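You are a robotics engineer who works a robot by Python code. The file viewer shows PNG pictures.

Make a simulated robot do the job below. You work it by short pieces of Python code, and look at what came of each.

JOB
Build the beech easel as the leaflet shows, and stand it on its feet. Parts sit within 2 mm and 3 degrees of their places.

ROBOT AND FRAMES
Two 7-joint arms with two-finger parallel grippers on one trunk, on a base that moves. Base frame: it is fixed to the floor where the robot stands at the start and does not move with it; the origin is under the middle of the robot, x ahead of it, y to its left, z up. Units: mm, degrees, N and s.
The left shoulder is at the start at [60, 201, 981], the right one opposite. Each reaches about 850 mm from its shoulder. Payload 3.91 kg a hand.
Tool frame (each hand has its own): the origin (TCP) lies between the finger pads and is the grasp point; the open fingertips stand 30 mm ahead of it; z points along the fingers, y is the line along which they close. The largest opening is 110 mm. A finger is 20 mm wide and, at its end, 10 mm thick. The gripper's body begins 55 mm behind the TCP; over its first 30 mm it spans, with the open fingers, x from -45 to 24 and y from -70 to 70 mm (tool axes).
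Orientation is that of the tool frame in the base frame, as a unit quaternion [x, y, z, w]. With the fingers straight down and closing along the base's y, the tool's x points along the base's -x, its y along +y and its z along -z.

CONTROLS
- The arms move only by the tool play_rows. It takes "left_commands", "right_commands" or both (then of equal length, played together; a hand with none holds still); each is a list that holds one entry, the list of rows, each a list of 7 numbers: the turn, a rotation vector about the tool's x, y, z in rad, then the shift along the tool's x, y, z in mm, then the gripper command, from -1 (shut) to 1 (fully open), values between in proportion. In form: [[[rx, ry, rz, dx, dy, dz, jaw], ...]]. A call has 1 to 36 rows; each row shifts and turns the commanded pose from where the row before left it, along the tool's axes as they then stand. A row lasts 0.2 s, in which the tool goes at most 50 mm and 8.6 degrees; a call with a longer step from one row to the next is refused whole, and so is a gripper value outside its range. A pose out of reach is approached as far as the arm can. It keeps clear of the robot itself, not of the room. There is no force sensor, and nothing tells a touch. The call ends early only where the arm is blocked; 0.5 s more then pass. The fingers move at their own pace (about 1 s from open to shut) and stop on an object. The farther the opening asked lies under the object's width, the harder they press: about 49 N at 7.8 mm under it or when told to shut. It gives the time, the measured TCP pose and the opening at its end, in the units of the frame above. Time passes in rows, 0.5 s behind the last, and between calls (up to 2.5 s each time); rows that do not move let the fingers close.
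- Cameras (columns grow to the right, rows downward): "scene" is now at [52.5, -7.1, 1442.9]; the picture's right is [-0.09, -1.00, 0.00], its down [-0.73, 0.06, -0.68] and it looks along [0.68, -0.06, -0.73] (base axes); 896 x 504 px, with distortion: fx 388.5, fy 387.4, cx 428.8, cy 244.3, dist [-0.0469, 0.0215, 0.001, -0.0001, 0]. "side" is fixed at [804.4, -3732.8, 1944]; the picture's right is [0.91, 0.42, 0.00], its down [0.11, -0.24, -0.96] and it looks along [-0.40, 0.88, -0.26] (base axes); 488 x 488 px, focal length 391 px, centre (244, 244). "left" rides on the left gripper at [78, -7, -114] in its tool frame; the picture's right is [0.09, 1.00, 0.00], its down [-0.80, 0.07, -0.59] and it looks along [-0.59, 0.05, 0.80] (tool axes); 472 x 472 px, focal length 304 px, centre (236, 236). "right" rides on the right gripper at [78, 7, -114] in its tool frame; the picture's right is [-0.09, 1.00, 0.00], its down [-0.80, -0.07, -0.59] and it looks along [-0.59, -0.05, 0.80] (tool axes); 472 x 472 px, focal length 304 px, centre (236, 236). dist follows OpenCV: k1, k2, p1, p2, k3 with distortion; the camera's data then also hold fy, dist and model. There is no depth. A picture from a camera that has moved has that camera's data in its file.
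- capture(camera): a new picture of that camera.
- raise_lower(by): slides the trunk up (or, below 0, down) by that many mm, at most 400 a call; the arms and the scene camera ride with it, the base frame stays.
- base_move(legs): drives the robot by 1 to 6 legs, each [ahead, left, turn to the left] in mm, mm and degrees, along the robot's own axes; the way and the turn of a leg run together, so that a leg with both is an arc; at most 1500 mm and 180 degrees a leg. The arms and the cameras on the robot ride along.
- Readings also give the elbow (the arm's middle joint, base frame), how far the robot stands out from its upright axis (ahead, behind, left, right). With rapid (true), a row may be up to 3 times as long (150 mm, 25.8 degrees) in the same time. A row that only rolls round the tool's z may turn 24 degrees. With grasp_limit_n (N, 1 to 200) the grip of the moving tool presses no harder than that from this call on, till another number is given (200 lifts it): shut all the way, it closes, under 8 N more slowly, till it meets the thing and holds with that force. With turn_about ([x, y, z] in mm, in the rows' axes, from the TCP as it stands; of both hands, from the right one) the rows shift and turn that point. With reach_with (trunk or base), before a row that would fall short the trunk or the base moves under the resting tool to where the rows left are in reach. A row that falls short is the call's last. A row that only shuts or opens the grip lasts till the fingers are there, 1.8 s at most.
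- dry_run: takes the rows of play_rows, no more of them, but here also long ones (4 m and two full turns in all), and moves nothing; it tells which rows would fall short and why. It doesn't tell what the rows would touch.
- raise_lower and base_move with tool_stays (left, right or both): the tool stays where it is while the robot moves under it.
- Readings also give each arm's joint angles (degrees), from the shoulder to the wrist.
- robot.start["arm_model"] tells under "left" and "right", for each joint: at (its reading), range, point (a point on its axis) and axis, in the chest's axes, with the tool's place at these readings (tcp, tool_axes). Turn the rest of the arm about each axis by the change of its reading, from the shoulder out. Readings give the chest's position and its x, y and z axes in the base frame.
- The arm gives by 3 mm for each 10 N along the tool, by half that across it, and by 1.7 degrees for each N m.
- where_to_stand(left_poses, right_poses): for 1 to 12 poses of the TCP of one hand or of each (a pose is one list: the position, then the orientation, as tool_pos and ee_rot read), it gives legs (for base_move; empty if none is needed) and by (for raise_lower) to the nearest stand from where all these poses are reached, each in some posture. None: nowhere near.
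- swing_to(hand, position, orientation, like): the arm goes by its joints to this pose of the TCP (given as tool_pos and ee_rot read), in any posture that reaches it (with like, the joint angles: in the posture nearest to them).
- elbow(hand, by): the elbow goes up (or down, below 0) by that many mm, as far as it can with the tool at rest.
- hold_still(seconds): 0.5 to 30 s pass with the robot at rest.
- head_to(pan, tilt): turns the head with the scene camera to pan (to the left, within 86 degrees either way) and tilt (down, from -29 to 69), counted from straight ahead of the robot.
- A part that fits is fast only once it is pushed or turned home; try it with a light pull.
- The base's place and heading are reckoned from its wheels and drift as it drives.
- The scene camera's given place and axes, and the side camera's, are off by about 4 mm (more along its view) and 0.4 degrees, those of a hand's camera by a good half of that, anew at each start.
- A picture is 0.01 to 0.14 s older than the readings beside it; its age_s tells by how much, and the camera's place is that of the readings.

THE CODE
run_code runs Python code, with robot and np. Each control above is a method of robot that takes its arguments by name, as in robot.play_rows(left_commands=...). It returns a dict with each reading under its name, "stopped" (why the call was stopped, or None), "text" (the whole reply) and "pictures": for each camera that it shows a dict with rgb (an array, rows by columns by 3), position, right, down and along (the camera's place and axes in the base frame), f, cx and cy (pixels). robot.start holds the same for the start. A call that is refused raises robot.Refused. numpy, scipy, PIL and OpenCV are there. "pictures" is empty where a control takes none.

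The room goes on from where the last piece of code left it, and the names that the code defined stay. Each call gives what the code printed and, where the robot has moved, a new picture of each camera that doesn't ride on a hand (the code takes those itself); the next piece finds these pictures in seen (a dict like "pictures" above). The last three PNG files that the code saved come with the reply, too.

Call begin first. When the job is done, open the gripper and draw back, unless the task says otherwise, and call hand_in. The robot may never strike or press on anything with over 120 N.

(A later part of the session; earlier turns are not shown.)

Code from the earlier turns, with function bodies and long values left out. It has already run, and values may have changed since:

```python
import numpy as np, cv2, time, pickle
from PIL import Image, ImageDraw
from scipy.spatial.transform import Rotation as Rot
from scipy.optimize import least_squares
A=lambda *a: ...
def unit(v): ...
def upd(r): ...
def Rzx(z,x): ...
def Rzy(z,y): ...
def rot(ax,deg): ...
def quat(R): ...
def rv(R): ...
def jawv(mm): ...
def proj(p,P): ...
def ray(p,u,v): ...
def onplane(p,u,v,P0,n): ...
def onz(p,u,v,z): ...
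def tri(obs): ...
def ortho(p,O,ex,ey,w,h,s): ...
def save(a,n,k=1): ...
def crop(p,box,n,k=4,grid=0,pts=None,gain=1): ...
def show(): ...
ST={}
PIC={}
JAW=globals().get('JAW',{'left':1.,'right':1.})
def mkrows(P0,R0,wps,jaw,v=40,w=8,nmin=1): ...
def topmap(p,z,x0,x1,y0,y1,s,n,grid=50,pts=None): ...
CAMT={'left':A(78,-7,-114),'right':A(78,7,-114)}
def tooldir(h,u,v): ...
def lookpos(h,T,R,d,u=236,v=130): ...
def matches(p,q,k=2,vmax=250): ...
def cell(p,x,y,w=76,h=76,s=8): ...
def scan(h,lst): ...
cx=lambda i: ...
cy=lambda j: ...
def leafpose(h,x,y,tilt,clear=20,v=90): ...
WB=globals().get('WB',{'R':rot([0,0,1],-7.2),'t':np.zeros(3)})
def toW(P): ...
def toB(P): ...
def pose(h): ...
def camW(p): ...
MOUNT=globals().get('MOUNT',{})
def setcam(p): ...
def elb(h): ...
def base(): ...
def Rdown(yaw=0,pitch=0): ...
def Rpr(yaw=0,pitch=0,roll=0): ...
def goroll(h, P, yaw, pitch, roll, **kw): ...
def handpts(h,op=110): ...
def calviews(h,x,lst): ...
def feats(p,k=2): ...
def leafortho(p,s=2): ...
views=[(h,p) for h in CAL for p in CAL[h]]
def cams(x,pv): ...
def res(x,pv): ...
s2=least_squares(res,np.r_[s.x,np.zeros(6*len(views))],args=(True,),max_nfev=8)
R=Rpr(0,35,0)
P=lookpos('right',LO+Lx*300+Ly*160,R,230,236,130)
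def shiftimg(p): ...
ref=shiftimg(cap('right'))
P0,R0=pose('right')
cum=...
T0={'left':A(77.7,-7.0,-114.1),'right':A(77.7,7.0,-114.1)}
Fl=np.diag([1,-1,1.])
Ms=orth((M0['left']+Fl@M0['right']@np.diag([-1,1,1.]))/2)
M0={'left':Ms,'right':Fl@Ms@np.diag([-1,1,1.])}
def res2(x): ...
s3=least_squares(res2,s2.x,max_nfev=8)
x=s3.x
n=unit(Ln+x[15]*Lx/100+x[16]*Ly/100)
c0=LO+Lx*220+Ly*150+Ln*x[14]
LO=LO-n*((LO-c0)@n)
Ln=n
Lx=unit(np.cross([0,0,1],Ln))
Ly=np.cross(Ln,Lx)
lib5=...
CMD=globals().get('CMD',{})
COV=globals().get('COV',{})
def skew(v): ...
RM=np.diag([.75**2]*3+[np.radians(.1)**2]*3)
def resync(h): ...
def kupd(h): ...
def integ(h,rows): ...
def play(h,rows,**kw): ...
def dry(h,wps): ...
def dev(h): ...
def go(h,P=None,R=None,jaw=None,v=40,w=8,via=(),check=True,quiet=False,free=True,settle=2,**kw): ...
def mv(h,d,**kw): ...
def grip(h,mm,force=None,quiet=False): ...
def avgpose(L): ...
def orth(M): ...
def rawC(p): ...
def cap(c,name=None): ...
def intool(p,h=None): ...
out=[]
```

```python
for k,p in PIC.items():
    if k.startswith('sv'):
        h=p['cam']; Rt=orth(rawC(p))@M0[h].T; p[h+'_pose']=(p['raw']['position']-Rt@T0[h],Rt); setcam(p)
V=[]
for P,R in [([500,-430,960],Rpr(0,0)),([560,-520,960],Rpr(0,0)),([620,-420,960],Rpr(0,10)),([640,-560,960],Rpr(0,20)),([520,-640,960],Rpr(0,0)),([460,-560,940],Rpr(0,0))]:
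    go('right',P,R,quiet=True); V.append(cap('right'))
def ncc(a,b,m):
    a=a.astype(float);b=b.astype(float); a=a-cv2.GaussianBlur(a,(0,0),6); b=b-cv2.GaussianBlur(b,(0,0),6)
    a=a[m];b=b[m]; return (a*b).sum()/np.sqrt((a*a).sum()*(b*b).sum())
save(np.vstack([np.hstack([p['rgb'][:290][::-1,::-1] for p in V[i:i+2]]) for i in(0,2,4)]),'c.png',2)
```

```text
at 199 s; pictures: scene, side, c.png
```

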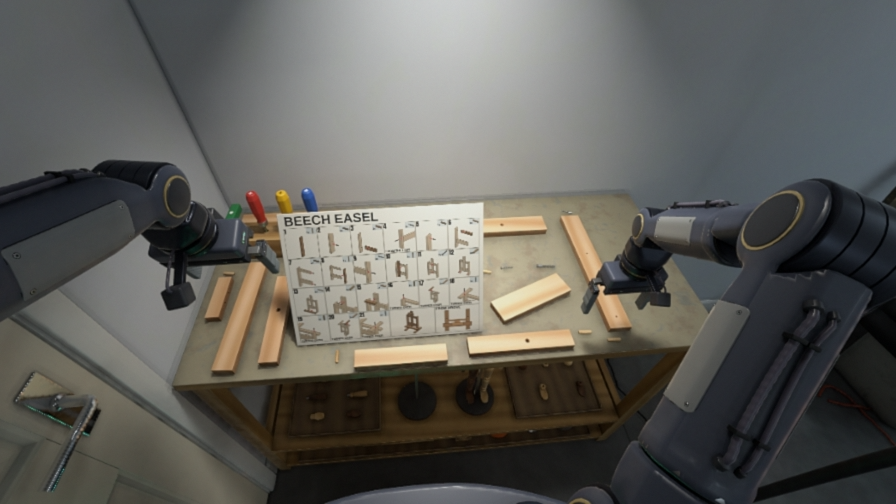

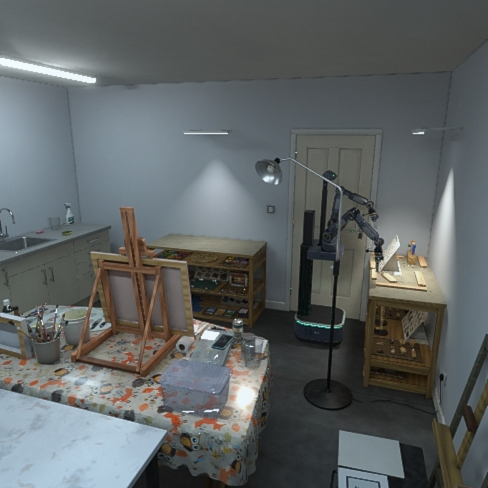

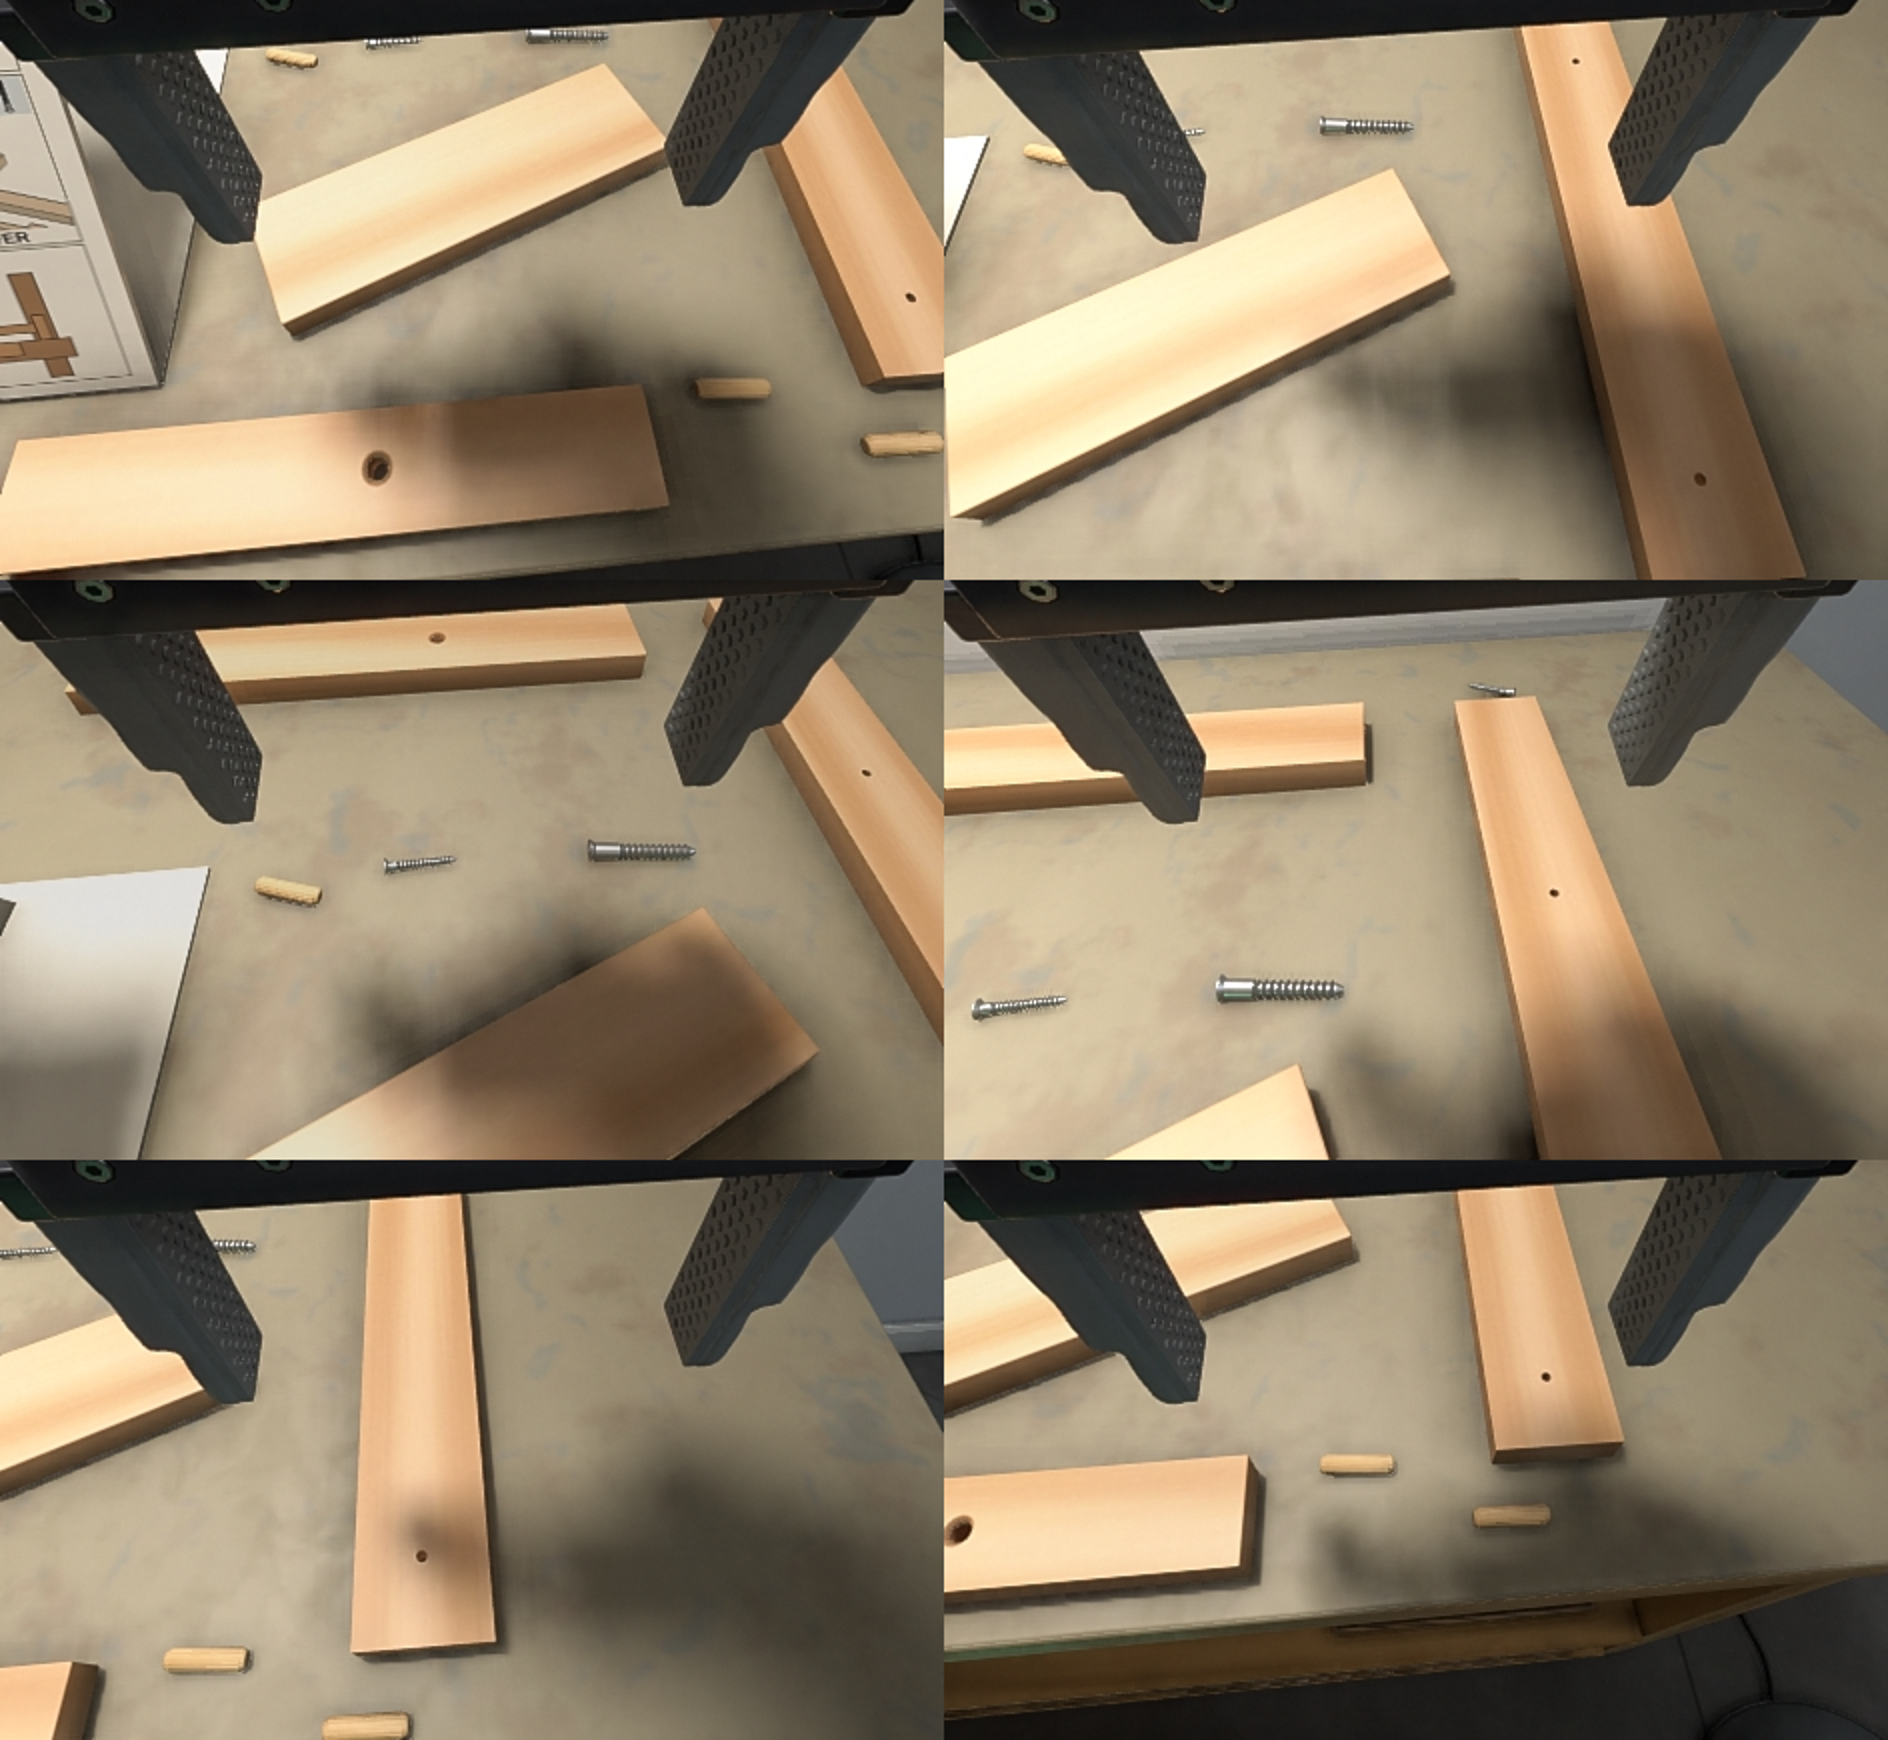

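```python
def fx(i,X,Y): # flipped montage coords -> pixel
    return V[i],471-((X-(i%2)*944+.5)/2-.5),289-((Y-(i//2)*580+.5)/2-.5)
print('mast hole1',tri([fx(0,910,297),fx(1,1700,479),fx(4,421,1556),fx(5,1546,1377)]))
print('mast hole2',tri([fx(1,1576,61),fx(2,866,773),fx(3,1554,893)]))
print('foot hole',tri([fx(0,377,468),fx(5,958,1530)]))
print('rail corner',tri([fx(0,605,64),fx(1,1393,168),fx(2,703,908),fx(3,1299,1065)]))
print('dowel',tri([fx(0,733,388),fx(4,207,1660),fx(5,1357,1464)]))
def valid(p):
    m=np.zeros((472,472,3),np.uint8); m[:250]=255
    q=intool(p); o=p[p['cam']+'_open']/2
    for s in(-1,1):
        pts=proj(q,[[a,s*b,c] for a in(-11,11) for b,c in((o-1,31),(o+11,31),(o-1,-55),(o+28,-55),(o+20,0))])
        cv2.fillConvexPoly(m,cv2.convexHull(pts.astype(np.int32)),(0,0,0))
    return m
def mosaic(ps,z,x0,x1,y0,y1,s,n,grid=50,pts=None,mode='best'):
    O=[x1,y1,z]; H,W=int((x1-x0)*s),int((y1-y0)*s); out=np.zeros((H,W,3),np.uint8); best=np.full((H,W),1e9)
    u,v=np.meshgrid(np.arange(W)/s,np.arange(H)/s); X=x1-v; Y=y1-u
    for p in ps:
        a=ortho(p,O,[0,-1,0],[-1,0,0],y1-y0,x1-x0,s); m=ortho({**p,'rgb':valid(p)},O,[0,-1,0],[-1,0,0],y1-y0,x1-x0,s)[...,0]>250
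        c=p['position']; d=((X-c[0])**2+(Y-c[1])**2)*2+(c[2]-z)**2; m&=d<best; out[m]=a[m]; best[m]=d[m]
    im=Image.fromarray(out); d=ImageDraw.Draw(im)
    for x in range(int(-(-x0//grid)*grid),int(x1)+1,grid):
        d.text((2,(x1-x)*s-5),str(x),fill=(255,255,0))
        for y in range(int(-(-y0//grid)*grid),int(y1)+1,grid):
            X,Y=(y1-y)*s,(x1-x)*s; d.point([(X,Y),(X+1,Y),(X-1,Y),(X,Y+1),(X,Y-1)],fill=(0,0,255))
    for y in range(int(-(-y0//grid)*grid),int(y1)+1,grid): d.text(((y1-y)*s-10,2),str(y),fill=(255,255,0))
    if pts is not None:
        for q in pts:
            X,Y=(y1-q[1])*s,(x1-q[0])*s; d.line([X-4,Y,X+4,Y],fill=(255,0,0)); d.line([X,Y-4,X,Y+4],fill=(255,0,0))
    if n: im.save(n)
    return np.array(im)
mosaic(V+[p for k,p in PIC.items() if k.startswith('sv')],812,380,1050,-900,420,1.4,'m.png');
```

```text
mast hole1 (array([ 494.412, -619.166,  815.947]), [0.89, 0.1, 0.76, 0.39])
mast hole2 (array([ 695.996, -623.998,  813.614]), [0.16, 0.14, 0.12])
foot hole (array([ 451.357, -392.396,  817.916]), [0.15, 0.15])
rail corner (array([ 633.909, -516.907,  816.256]), [0.46, 0.28, 0.56, 0.67])
dowel (array([ 468.252, -536.912,  802.437]), [0.77, 1.17, 0.29])
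at 199 s; pictures: m.png
```

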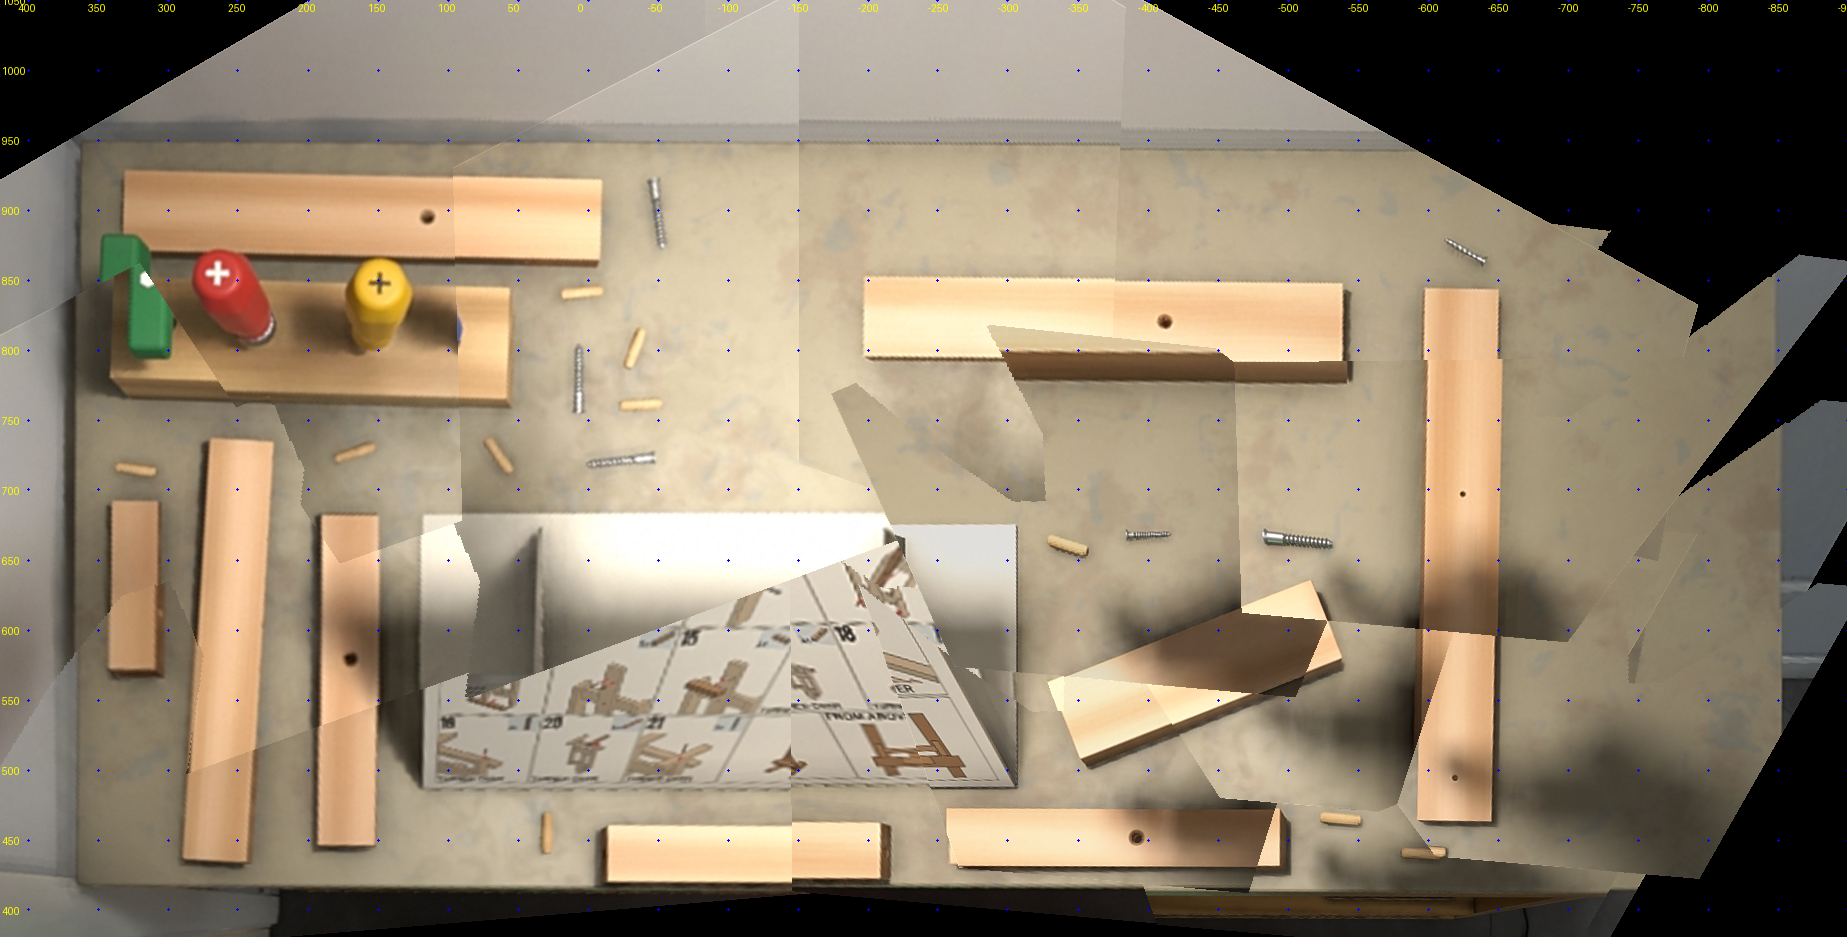

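```python
mv('right',[0,0,60],quiet=True)
go('right',[330,-520,1000],Rpr(0,-15,0),quiet=True)
p1=cap('right','self1')
go('right',[330,-520,1000],Rpr(-60,-20,-120),via=[([330,-520,1000],Rpr(-30,-15,-60))],quiet=True) if False else None
go('right',[350,-480,1000],Rpr(0,-20,-140),via=[([340,-500,1000],Rpr(0,-15,-70))])
p2=cap('right','self2')
a=crop(p1,(0,0,472,290),None,2,gain=2); b=crop(p2,(0,0,472,290),None,2,gain=2); save(np.hstack([a,b]),'c.png')
crop(cap('side'),(280,160,400,350),'d.png',6,10,gain=1.8);
print(ST['stands out'])
```

```text
right at [ 351.  -479.6  999.9] err [ 1.   0.4 -0.1] rot [0.1 0.2 0.3] open 109.9 elb [ 177. -495. 1389.] 
[487.0, 287.0, 341.0, 444.0]
at 205 s; pictures: scene, side, c.png, d.png
```

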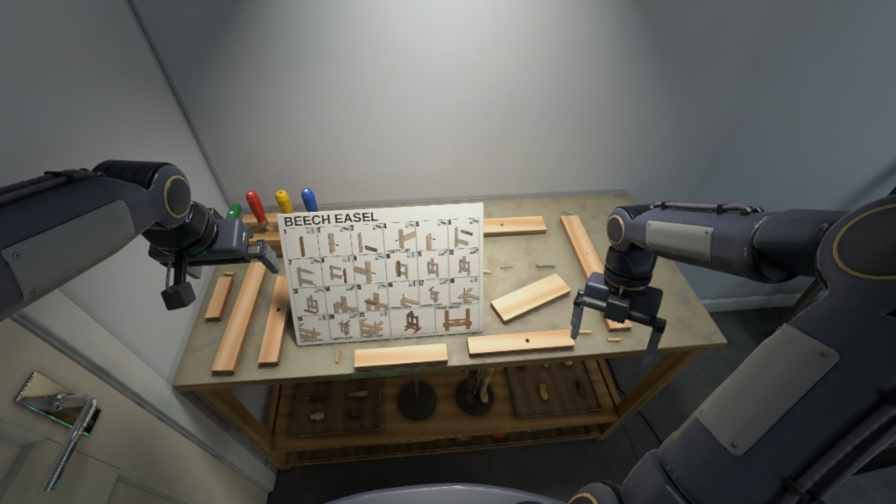

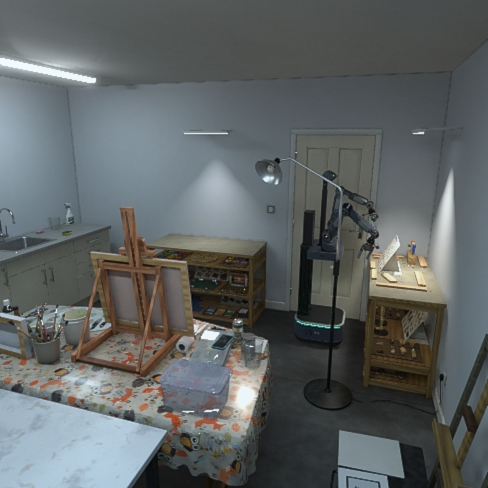

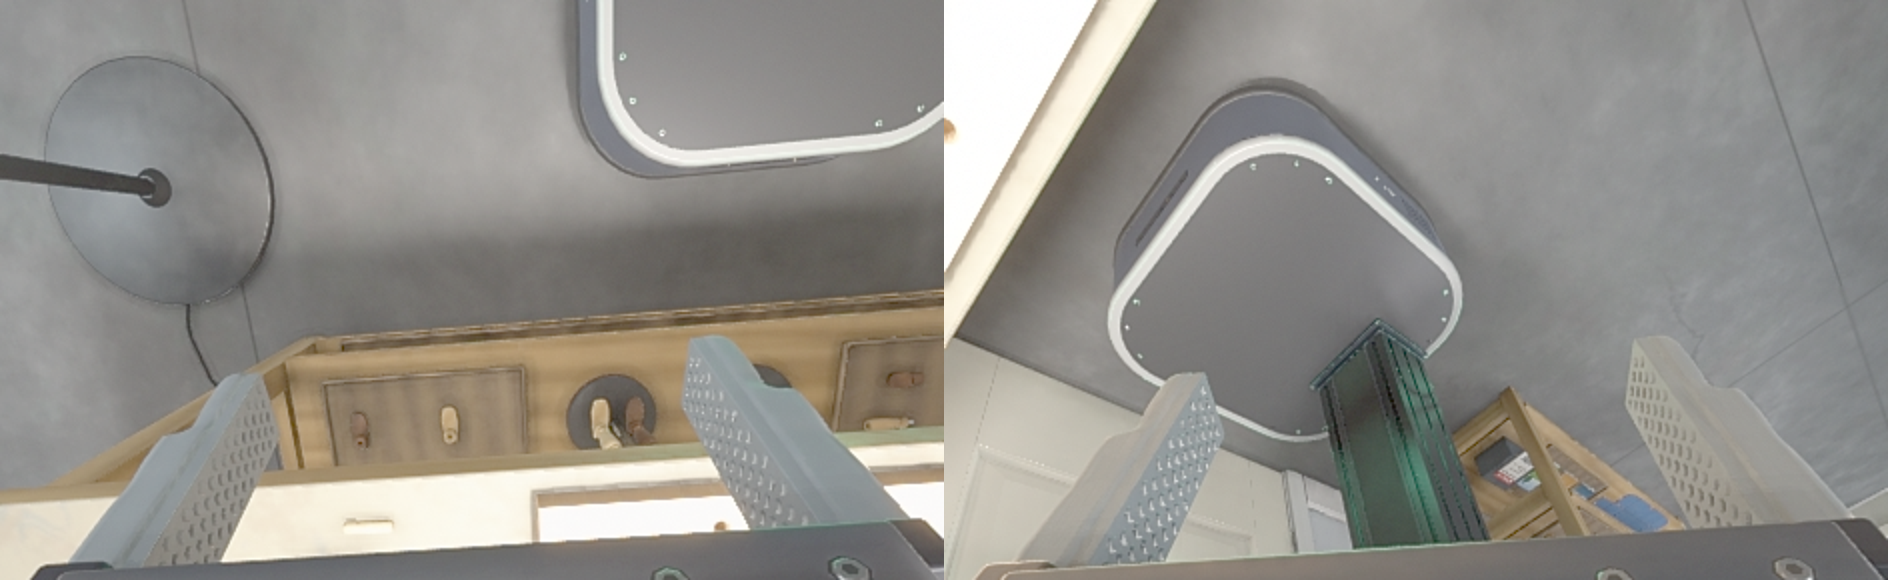

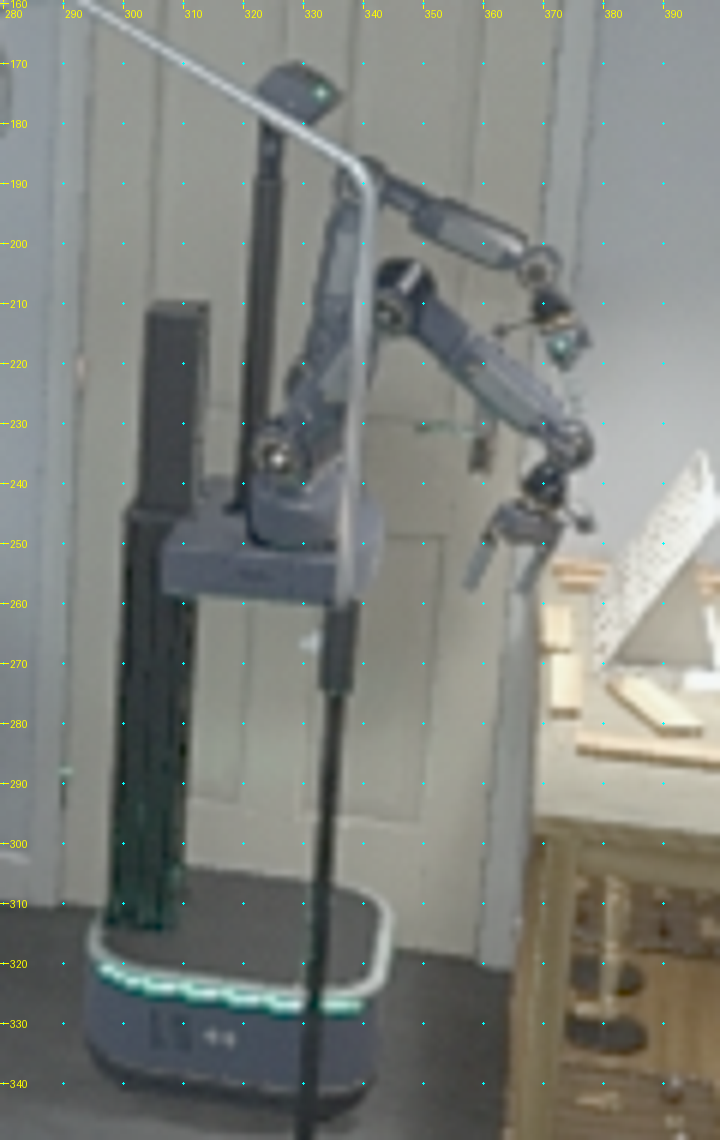

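```python
b=A(*base()[0],0)
for nm,(a,c_) in dict(screw1=((622,57),(1329,181)),screw2=((633,101),(1297,163)),screw3=((662,132),(1253,166)),screw4=((879,123),(1137,302))).items():
    X,e=tri([(p1,a[0]/2,a[1]/2),(p2,(c_[0]-944)/2,c_[1]/2)]); print(nm,X-b,e)
for z in (60,250):
    print(z,[ (onz(p1,u/2,v/2,z)-b).round() for u,v in ([(580,30),(582,110),(610,162),(650,177),(760,167)] if z==60 else [(597,30),(603,105),(640,152),(690,166),(880,150)])])
print('lamp',onz(p1,153/2,187/2,30),onz(p1,273/2,200/2,15),onz(p1,190/2,303/2,15))
print('bench low',onz(p1,340/2,337/2,100),onz(p1,940/2,290/2,100))
S=cap('scene'); print('chest front',[ (onz(S,u,v,950)-b).round() for u,v in [(450,487),(330,503)]])
pl=PIC['hl']; print([(toB(onz(pl,u/1.5,v/1.5,800))).round() for u,v in [(420,628),(655,490),(850,690),(470,755)]])
for z in (850,900,950): print(z,proj(cap('side'),[b+[-150,-250,z],b+[130,-250,z],b+[200,0,z]]))
```

```text
screw1 [ 117.669 -215.29   272.18 ] [0.43, 0.39]
screw2 [ 164.143 -203.74   272.027] [0.42, 0.39]
screw3 [ 199.454 -162.571  259.487] [0.34, 0.33]
screw4 [213.324  99.05  267.437] [0.1, 0.07]
60 [array([  33., -233.,   60.]), array([ 136., -232.,   60.]), array([ 211., -190.,   60.]), array([ 238., -127.,   60.]), array([238.,  43.,  60.])]
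250 [array([  82., -242.,  250.]), array([ 162., -235.,  250.]), array([ 219., -188.,  250.]), array([ 240., -124.,  250.]), array([242., 115., 250.])]
lamp [  165.806 -1054.886    30.   ] [ 200.956 -864.461   15.   ] [  354.574 -1047.559    15.   ]
bench low [ 424.32  -767.623  100.   ] [428.514 208.703 100.   ]
chest front [array([170., -49., 950.]), array([165., 122., 950.])]
[array([-138.,  232.,  800.]), array([137., 215., 800.]), array([174., -52., 800.]), array([-145.,  108.,  800.])]
850 [[304.322 261.166]
 [335.442 264.003]
 [345.148 256.885]]
900 [[304.543 255.961]
 [335.784 258.688]
 [345.506 251.847]]
950 [[304.766 250.718]
 [336.129 253.334]
 [345.866 246.773]]
at 205 s; pictures: none, as the robot has not moved
```

```python
lib6=r'''
ZT=798.3
AM=robot.start['arm_model']
def chest():
    return toW(ST['chest position']), WB['R']@np.array(ST['chest axes']).T
def fk(h,q,ch=None):
    m=AM[h]; Pc,Rc=ch or chest(); R=Rc.copy(); t=Pc.copy(); pts=[];axs=[]
    for i in range(7):
        p=A(m['point'][i]); a=A(m['axis'][i]); pts.append(R@p+t); axs.append(R@unit(a))
        Q=rot(a,q[i]-m['at'][i]); t=t+R@(p-Q@p); R=R@Q
    return R@A(m['tcp'])+t, R@orth(np.array(m['tool_axes']).T), np.array(pts), np.array(axs)
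def ikstep(h,q,P,R,ch=None,bias=0.15,it=6):
    q=A(q); rg=np.array(AM[h]['range']); Rc=(ch or chest())[1]; up=unit(Rc@A(0,.35 if h=='left' else -.35,1))
    for k in range(it):
        p,r,pts,ax=fk(h,q,ch); e=np.r_[(P-p)/300,Rot.from_matrix(R@r.T).as_rotvec()]
        J=np.r_[np.cross(ax,p-pts).T/300,ax.T]; Ji=J.T@np.linalg.inv(J@J.T+1e-4*np.eye(6))
        g=np.zeros(7)
        if k<it-2:
            g[:3]=np.cross(ax[:3],pts[3]-pts[:3])@up/300*bias
            m=np.clip(20-(q-rg[:,0]),0,20)-np.clip(20-(rg[:,1]-q),0,20); g+=m/20*.15
        d=Ji@e+(np.eye(7)-Ji@J)@g; d*=min(1,.4/np.abs(d).max()); q=np.clip(q+np.degrees(d),rg[:,0],rg[:,1])
    p,r,pts,ax=fk(h,q,ch); return q,np.linalg.norm(P-p)+3*np.linalg.norm(rv(R@r.T)),pts
def boxd(Q,c,R,half):
    d=np.abs((Q-c)@R)-half; return np.linalg.norm(np.maximum(d,0),axis=1)+np.minimum(d.max(1),0)
OBST={'leaflet':(LO+Lx*215+Ly*147-Ln*3,np.stack([Lx,Ly,Ln],1),A(214,153,4)),
      'rib1':(A(610,36,850),np.eye(3),A(62,4,55)),'rib2':(A(610,-215,850),np.eye(3),A(62,4,55)),
      'rib1b':(A(610,36,940),np.eye(3),A(35,4,40)),'rib2b':(A(610,-215,940),np.eye(3),A(35,4,40)),
      'table':(A(686,-245,ZT-400),np.eye(3),A(269,610,400)),'back':(A(1065,0,1000),np.eye(3),A(100,2000,1000)),
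      'door':(A(0,475,1000),np.eye(3),A(2000,100,1000)),'handle':(A(170,345,1030),np.eye(3),A(90,40,80)),
      'lamp':(A(166,-1055,900),np.eye(3),A(20,20,900)),
      'block':(A(805,190,835),np.eye(3),A(42,140,40)),'tools':(A(805,190,940),np.eye(3),A(25,130,95))}
def handpts(h,op=110):
    pts=[[a,s*b,c] for a in(-10,10) for s in(-1,1) for b,c in((op/2,30),(op/2+10,30),(op/2+12,5),(op/2+18,-5),(op/2+20,-30),(op/2+22,-55))]
    pts+=[[a,b,c] for a in(-45,24) for b in(-70,-35,0,35,70) for c in(-55,-85)]+[[a,b,-120] for a in(-48,35) for b in(-70,0,70)]
    pts+=[CAMT[h]+[a,b,c] for a in(-18,24) for b in(-20,20) for c in(-30,12)]
    pts+=[[48*np.cos(a),52*np.sin(a),c] for a in np.arange(8)*np.pi/4 for c in(-150,-205,-250)]
    return np.array(pts,float)
def clearance(h,P,R,pts,op,skip=()):
    Q=P+handpts(h,op)@R.T; t=np.linspace(0,1,10)[:,None]
    U=pts[1]+t*(pts[3]-pts[1]); F=pts[3]+t*(pts[5]-pts[3]); out={}
    for k,o in OBST.items():
        if k in skip: continue
        out[k]=min((boxd(Q,*o).min(),'hand'),(boxd(U,*o).min()-68,'upper'),(boxd(F,*o).min()-50,'fore'))
    return out
def sim(h,wps,q=None,start=None,ch=None,op=None,skip=(),show=True):
    q=A(ST[h+'_joint angles']) if q is None else q; P,R=start or CMD[h]; op=ST[h+'_opening'] if op is None else op
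    worst={}; emax=0; qs=[]
    for P1,R1 in wps:
        P1=A(P1); r=Rot.from_matrix(R.T@R1).as_rotvec(); n=int(max(1,np.linalg.norm(P1-P)/40,np.degrees(np.linalg.norm(r))/12)+.999)
        for i in range(1,n+1):
            Pi=P+(P1-P)*i/n; Ri=R@Rot.from_rotvec(r*i/n).as_matrix(); q,e,pts=ikstep(h,q,Pi,Ri,ch); emax=max(emax,e)
            for k,v in clearance(h,Pi,Ri,pts,op,skip).items(): worst[k]=min(worst.get(k,(1e9,'')),v)
        P,R=P1,R1; qs.append(q.round())
    near={k:(round(float(v[0])),v[1]) for k,v in worst.items() if v[0]<60}
    if show: print(h,'ikerr %.1f'%emax,'q',qs[-1],'elb',pts[3].round(),near)
    return q,emax,near
def nowclear(h):
    P,R,pts,ax=fk(h,ST[h+'_joint angles']); return {k:(round(float(v[0])),v[1]) for k,v in clearance(h,*pose(h),pts,ST[h+'_opening']).items() if v[0]<80}
def chest_at(x,y,yaw,z=None): return A(x,y,ST['chest position'][2] if z is None else z),rot([0,0,1],yaw)
def settle():
    upd(robot.hold_still(seconds=1.0)); resync('left'); resync('right')
def drive(*tg):
    for x,y,yaw in tg:
        b,hd,_=base(); d=rot([0,0,1],-hd)@A(x-b[0],y-b[1],0)
        legs=([[float(d[0]),float(d[1]),0]] if np.linalg.norm(d)>3 else [])+([[0,0,float(yaw-hd)]] if abs(yaw-hd)>.7 else [])
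        if legs:
            r=upd(robot.base_move(legs=legs))
            if r['stopped']: print('BASE STOPPED',r['stopped']); break
    settle(); print('base',base())
def trunk(z):
    r=upd(robot.raise_lower(by=float(z-ST['chest position'][2])))
    if r['stopped']: print(r['stopped'])
    settle()
'''
open('lib6.py','w').write(lib6); exec(lib6)
for h in('left','right'):
    P,R,pts,ax=fk(h,ST[h+'_joint angles']); print(P-pose(h)[0],rv(R@pose(h)[1].T),pts[3]-elb(h),nowclear(h))
sim('right',[([500,-420,1100],Rpr(0,10,-70)),([480,-420,1100],Rpr(0,20,0))])
go('right',[480,-420,1100],Rpr(0,20,0),via=[([500,-420,1100],Rpr(0,10,-70))]); print(ST['right_joint angles'])
# leaflet mosaic
acc=np.zeros((640,880,3)); wt=np.zeros((640,880,1))
for h,p in views:
    a=leafortho(p,2).astype(float); m=(leafortho({**p,'rgb':valid(p)},2)[...,:1]>250)*1.
    a*=200/np.median(a[m[...,0]>0]); acc+=a*m; wt+=m
LEAF=np.clip(acc/np.maximum(wt,1e-6),0,255).astype(np.uint8); save(LEAF,'leaf.png',1.5)
```

```text
[-1.162 -2.177  0.457] [ 0.046 -0.054 -0.026] [ 1.643 -1.313 -1.734] {}
[-1.901 -1.984  0.544] [-0.042 -0.055 -0.026] [-0.587 -4.358 -1.728] {}
right ikerr 0.0 q [ -1.  15.  -8. 102. -22.  42.   4.] elb [ 134. -433. 1437.] {}
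right at [ 480.8 -419.9 1100.9] err [0.8 0.1 0.9] rot [ 0.4 -0.2 -0. ] open 109.9 elb [ 131. -441. 1439.] 
[2.8, 14.9, -3.5, 101.9, -22.9, 42.5, 4.5]
at 210 s; pictures: scene, side, leaf.png
```

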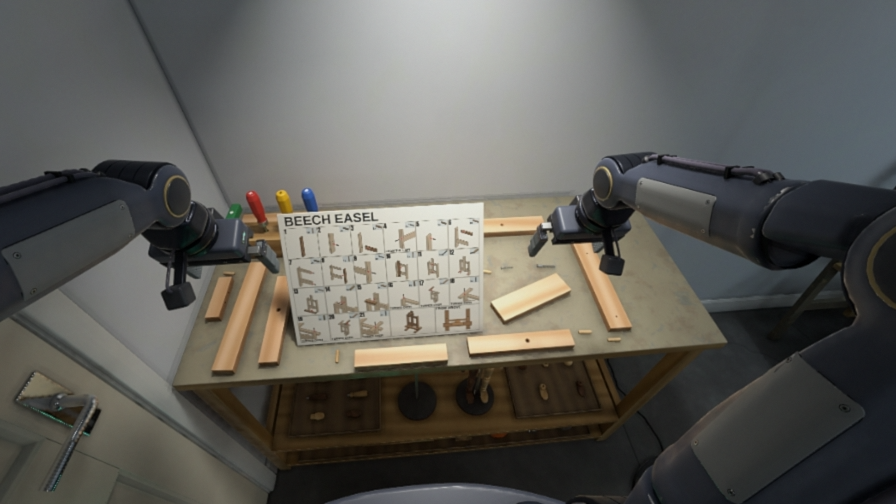

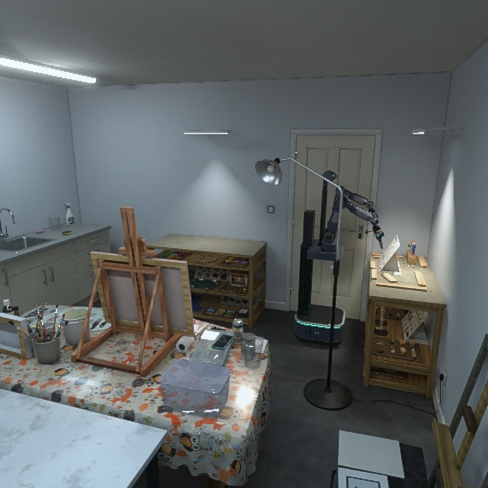

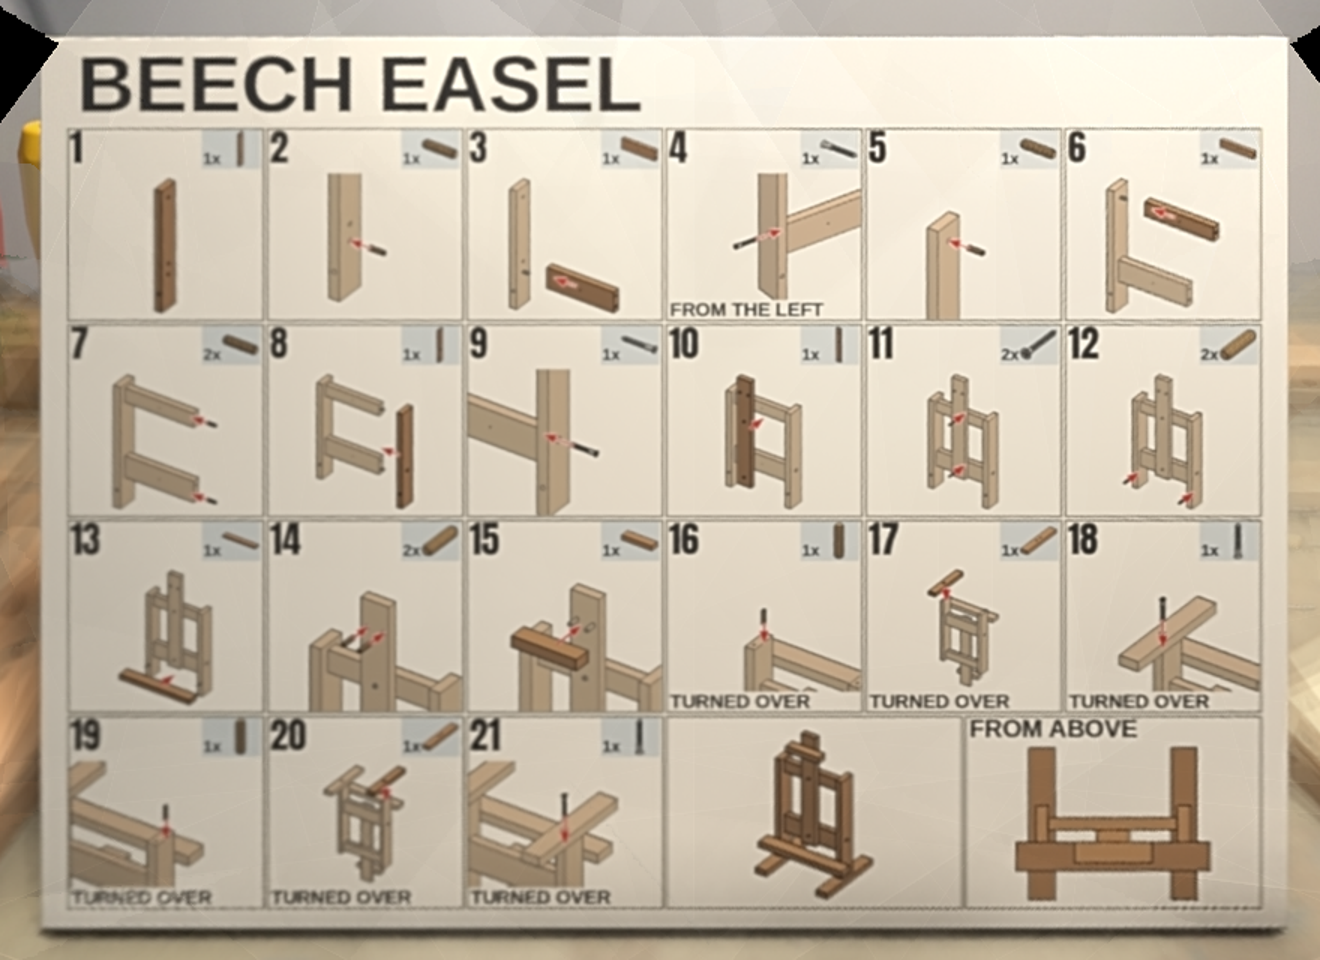

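```python
lib7=r'''
def leafcorr(p,rng=14,pw=22,thr=.6):
    a=cv2.cvtColor(ortho(p,LO+Ly*310,Lx,-Ly,440,320,2),cv2.COLOR_RGB2GRAY).astype(np.float32)
    d=np.linalg.norm(p['position']-(LO+Lx*215+Ly*150))/p['f']
    L=cv2.GaussianBlur(cv2.cvtColor(LEAF,cv2.COLOR_RGB2GRAY).astype(np.float32),(0,0),max(.5,d*1.0)); out=[]; r=rng*2; w=pw*2
    a=cv2.copyMakeBorder(a,r,r,r,r,cv2.BORDER_CONSTANT)
    for y in range(75,580,36):
        for x in range(85,810,40):
            m=cv2.matchTemplate(a[y-w:y+w+2*r,x-w:x+w+2*r],L[y-w:y+w,x-w:x+w],cv2.TM_CCOEFF_NORMED)
            j,i=np.unravel_index(m.argmax(),m.shape)
            if m[j,i]<thr or min(i,j)==0 or max(i,j)>=2*r: continue
            f=lambda l,c,h:(l-h)/(2*(l-2*c+h)-1e-9)
            dx=i-r+f(*m[j,i-1:i+2]); dy=j-r+f(*m[j-1:j+2,i])
            X=LO+Ly*310+Lx*x/2-Ly*y/2; out.append(np.r_[X,proj(p,X+Lx*dx/2-Ly*dy/2)[0]])
    return np.array(out)
def movecam(p,R,t):
    q=dict(p); q['position']=R@p['position']+t
    for k in('right','down','along'): q[k]=R@p[k]
    return q
SCM=globals().get('SCM',np.zeros(6))
def scenefix(p,x):
    q=dict(p); C=rawC(p); q['position']=p['raw']['position']+C@x[:3]; C=C@Rot.from_rotvec(np.radians(x[3:])).as_matrix()
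    q['right'],q['down'],q['along']=C.T; return q
def setcam(p):
    c=p['cam']
    if c in MOUNT:
        P,R=p[c+'_pose']; t,M,f=MOUNT[c]
        p['position']=P+R@t; C=R@M; p['right'],p['down'],p['along']=C[:,0],C[:,1],C[:,2]; p['f']=f
    elif c=='scene': p.update(scenefix(p,SCM))
    return p
def register(cam='scene',apply=True):
    p=cap(cam); C=leafcorr(p); c0=A(*base()[0],0)
    def T(x): R=rot([0,0,1],x[2]); return R,c0-R@c0+[x[0],x[1],0]
    s=least_squares(lambda x:np.r_[(proj(movecam(p,*T(x)),C[:,:3])-C[:,3:]).ravel(),x[2]*1.],np.zeros(3),loss='cauchy',f_scale=.5)
    print('register n',len(C),'shift',s.x.round(2),'med res',np.median(np.abs(s.fun)).round(2))
    if apply and len(C)>25 and np.median(np.abs(s.fun))<.6:
        R,t=T(s.x); WB['R']=R@WB['R']; WB['t']=R@WB['t']+t
        for h in CMD: CMD[h]=(R@CMD[h][0]+t,R@CMD[h][1])
    return s.x
def head(pan,tilt): upd(robot.head_to(pan=pan,tilt=tilt))
'''
open('lib7.py','w').write(lib7); exec(lib7)
D=[]
for pan,tilt in[(-5,47),(25,50),(-30,40),(10,35),(0,60)]:
    head(pan,tilt); robot.hold_still(seconds=.5); p=cap('scene'); D.append((p,leafcorr(p))); print(len(D[-1][1]))
s=least_squares(lambda x:np.concatenate([(proj(scenefix(p,x),C[:,:3])-C[:,3:]).ravel() for p,C in D]+[x[:3]/6,x[3:]/.5]),np.zeros(6),loss='cauchy',f_scale=.5)
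SCM=s.x; print(SCM,np.median(np.abs(s.fun)))
register(apply=False); register('right',apply=False)
drive((-15,-480,0),(110,-480,0))
head(25,52); register(); print(base()); head(0,52)
```

```text
285
285
281
285
285
[ 2.828  1.198  5.274  0.26   0.395 -0.154] 0.30129165183120676
register n 285 shift [ 0.85 -0.29  0.03] med res 0.27
register n 34 shift [-0.14  4.03 -0.1 ] med res 0.06
base (array([ 110.2, -485.8]), np.float64(0.2), 1131.6)
register n 266 shift [ 1.38  5.66 -0.23] med res 0.27
(array([ 111.6, -480.2]), np.float64(-0.03), 1131.6)
at 227 s; pictures: scene, side
```

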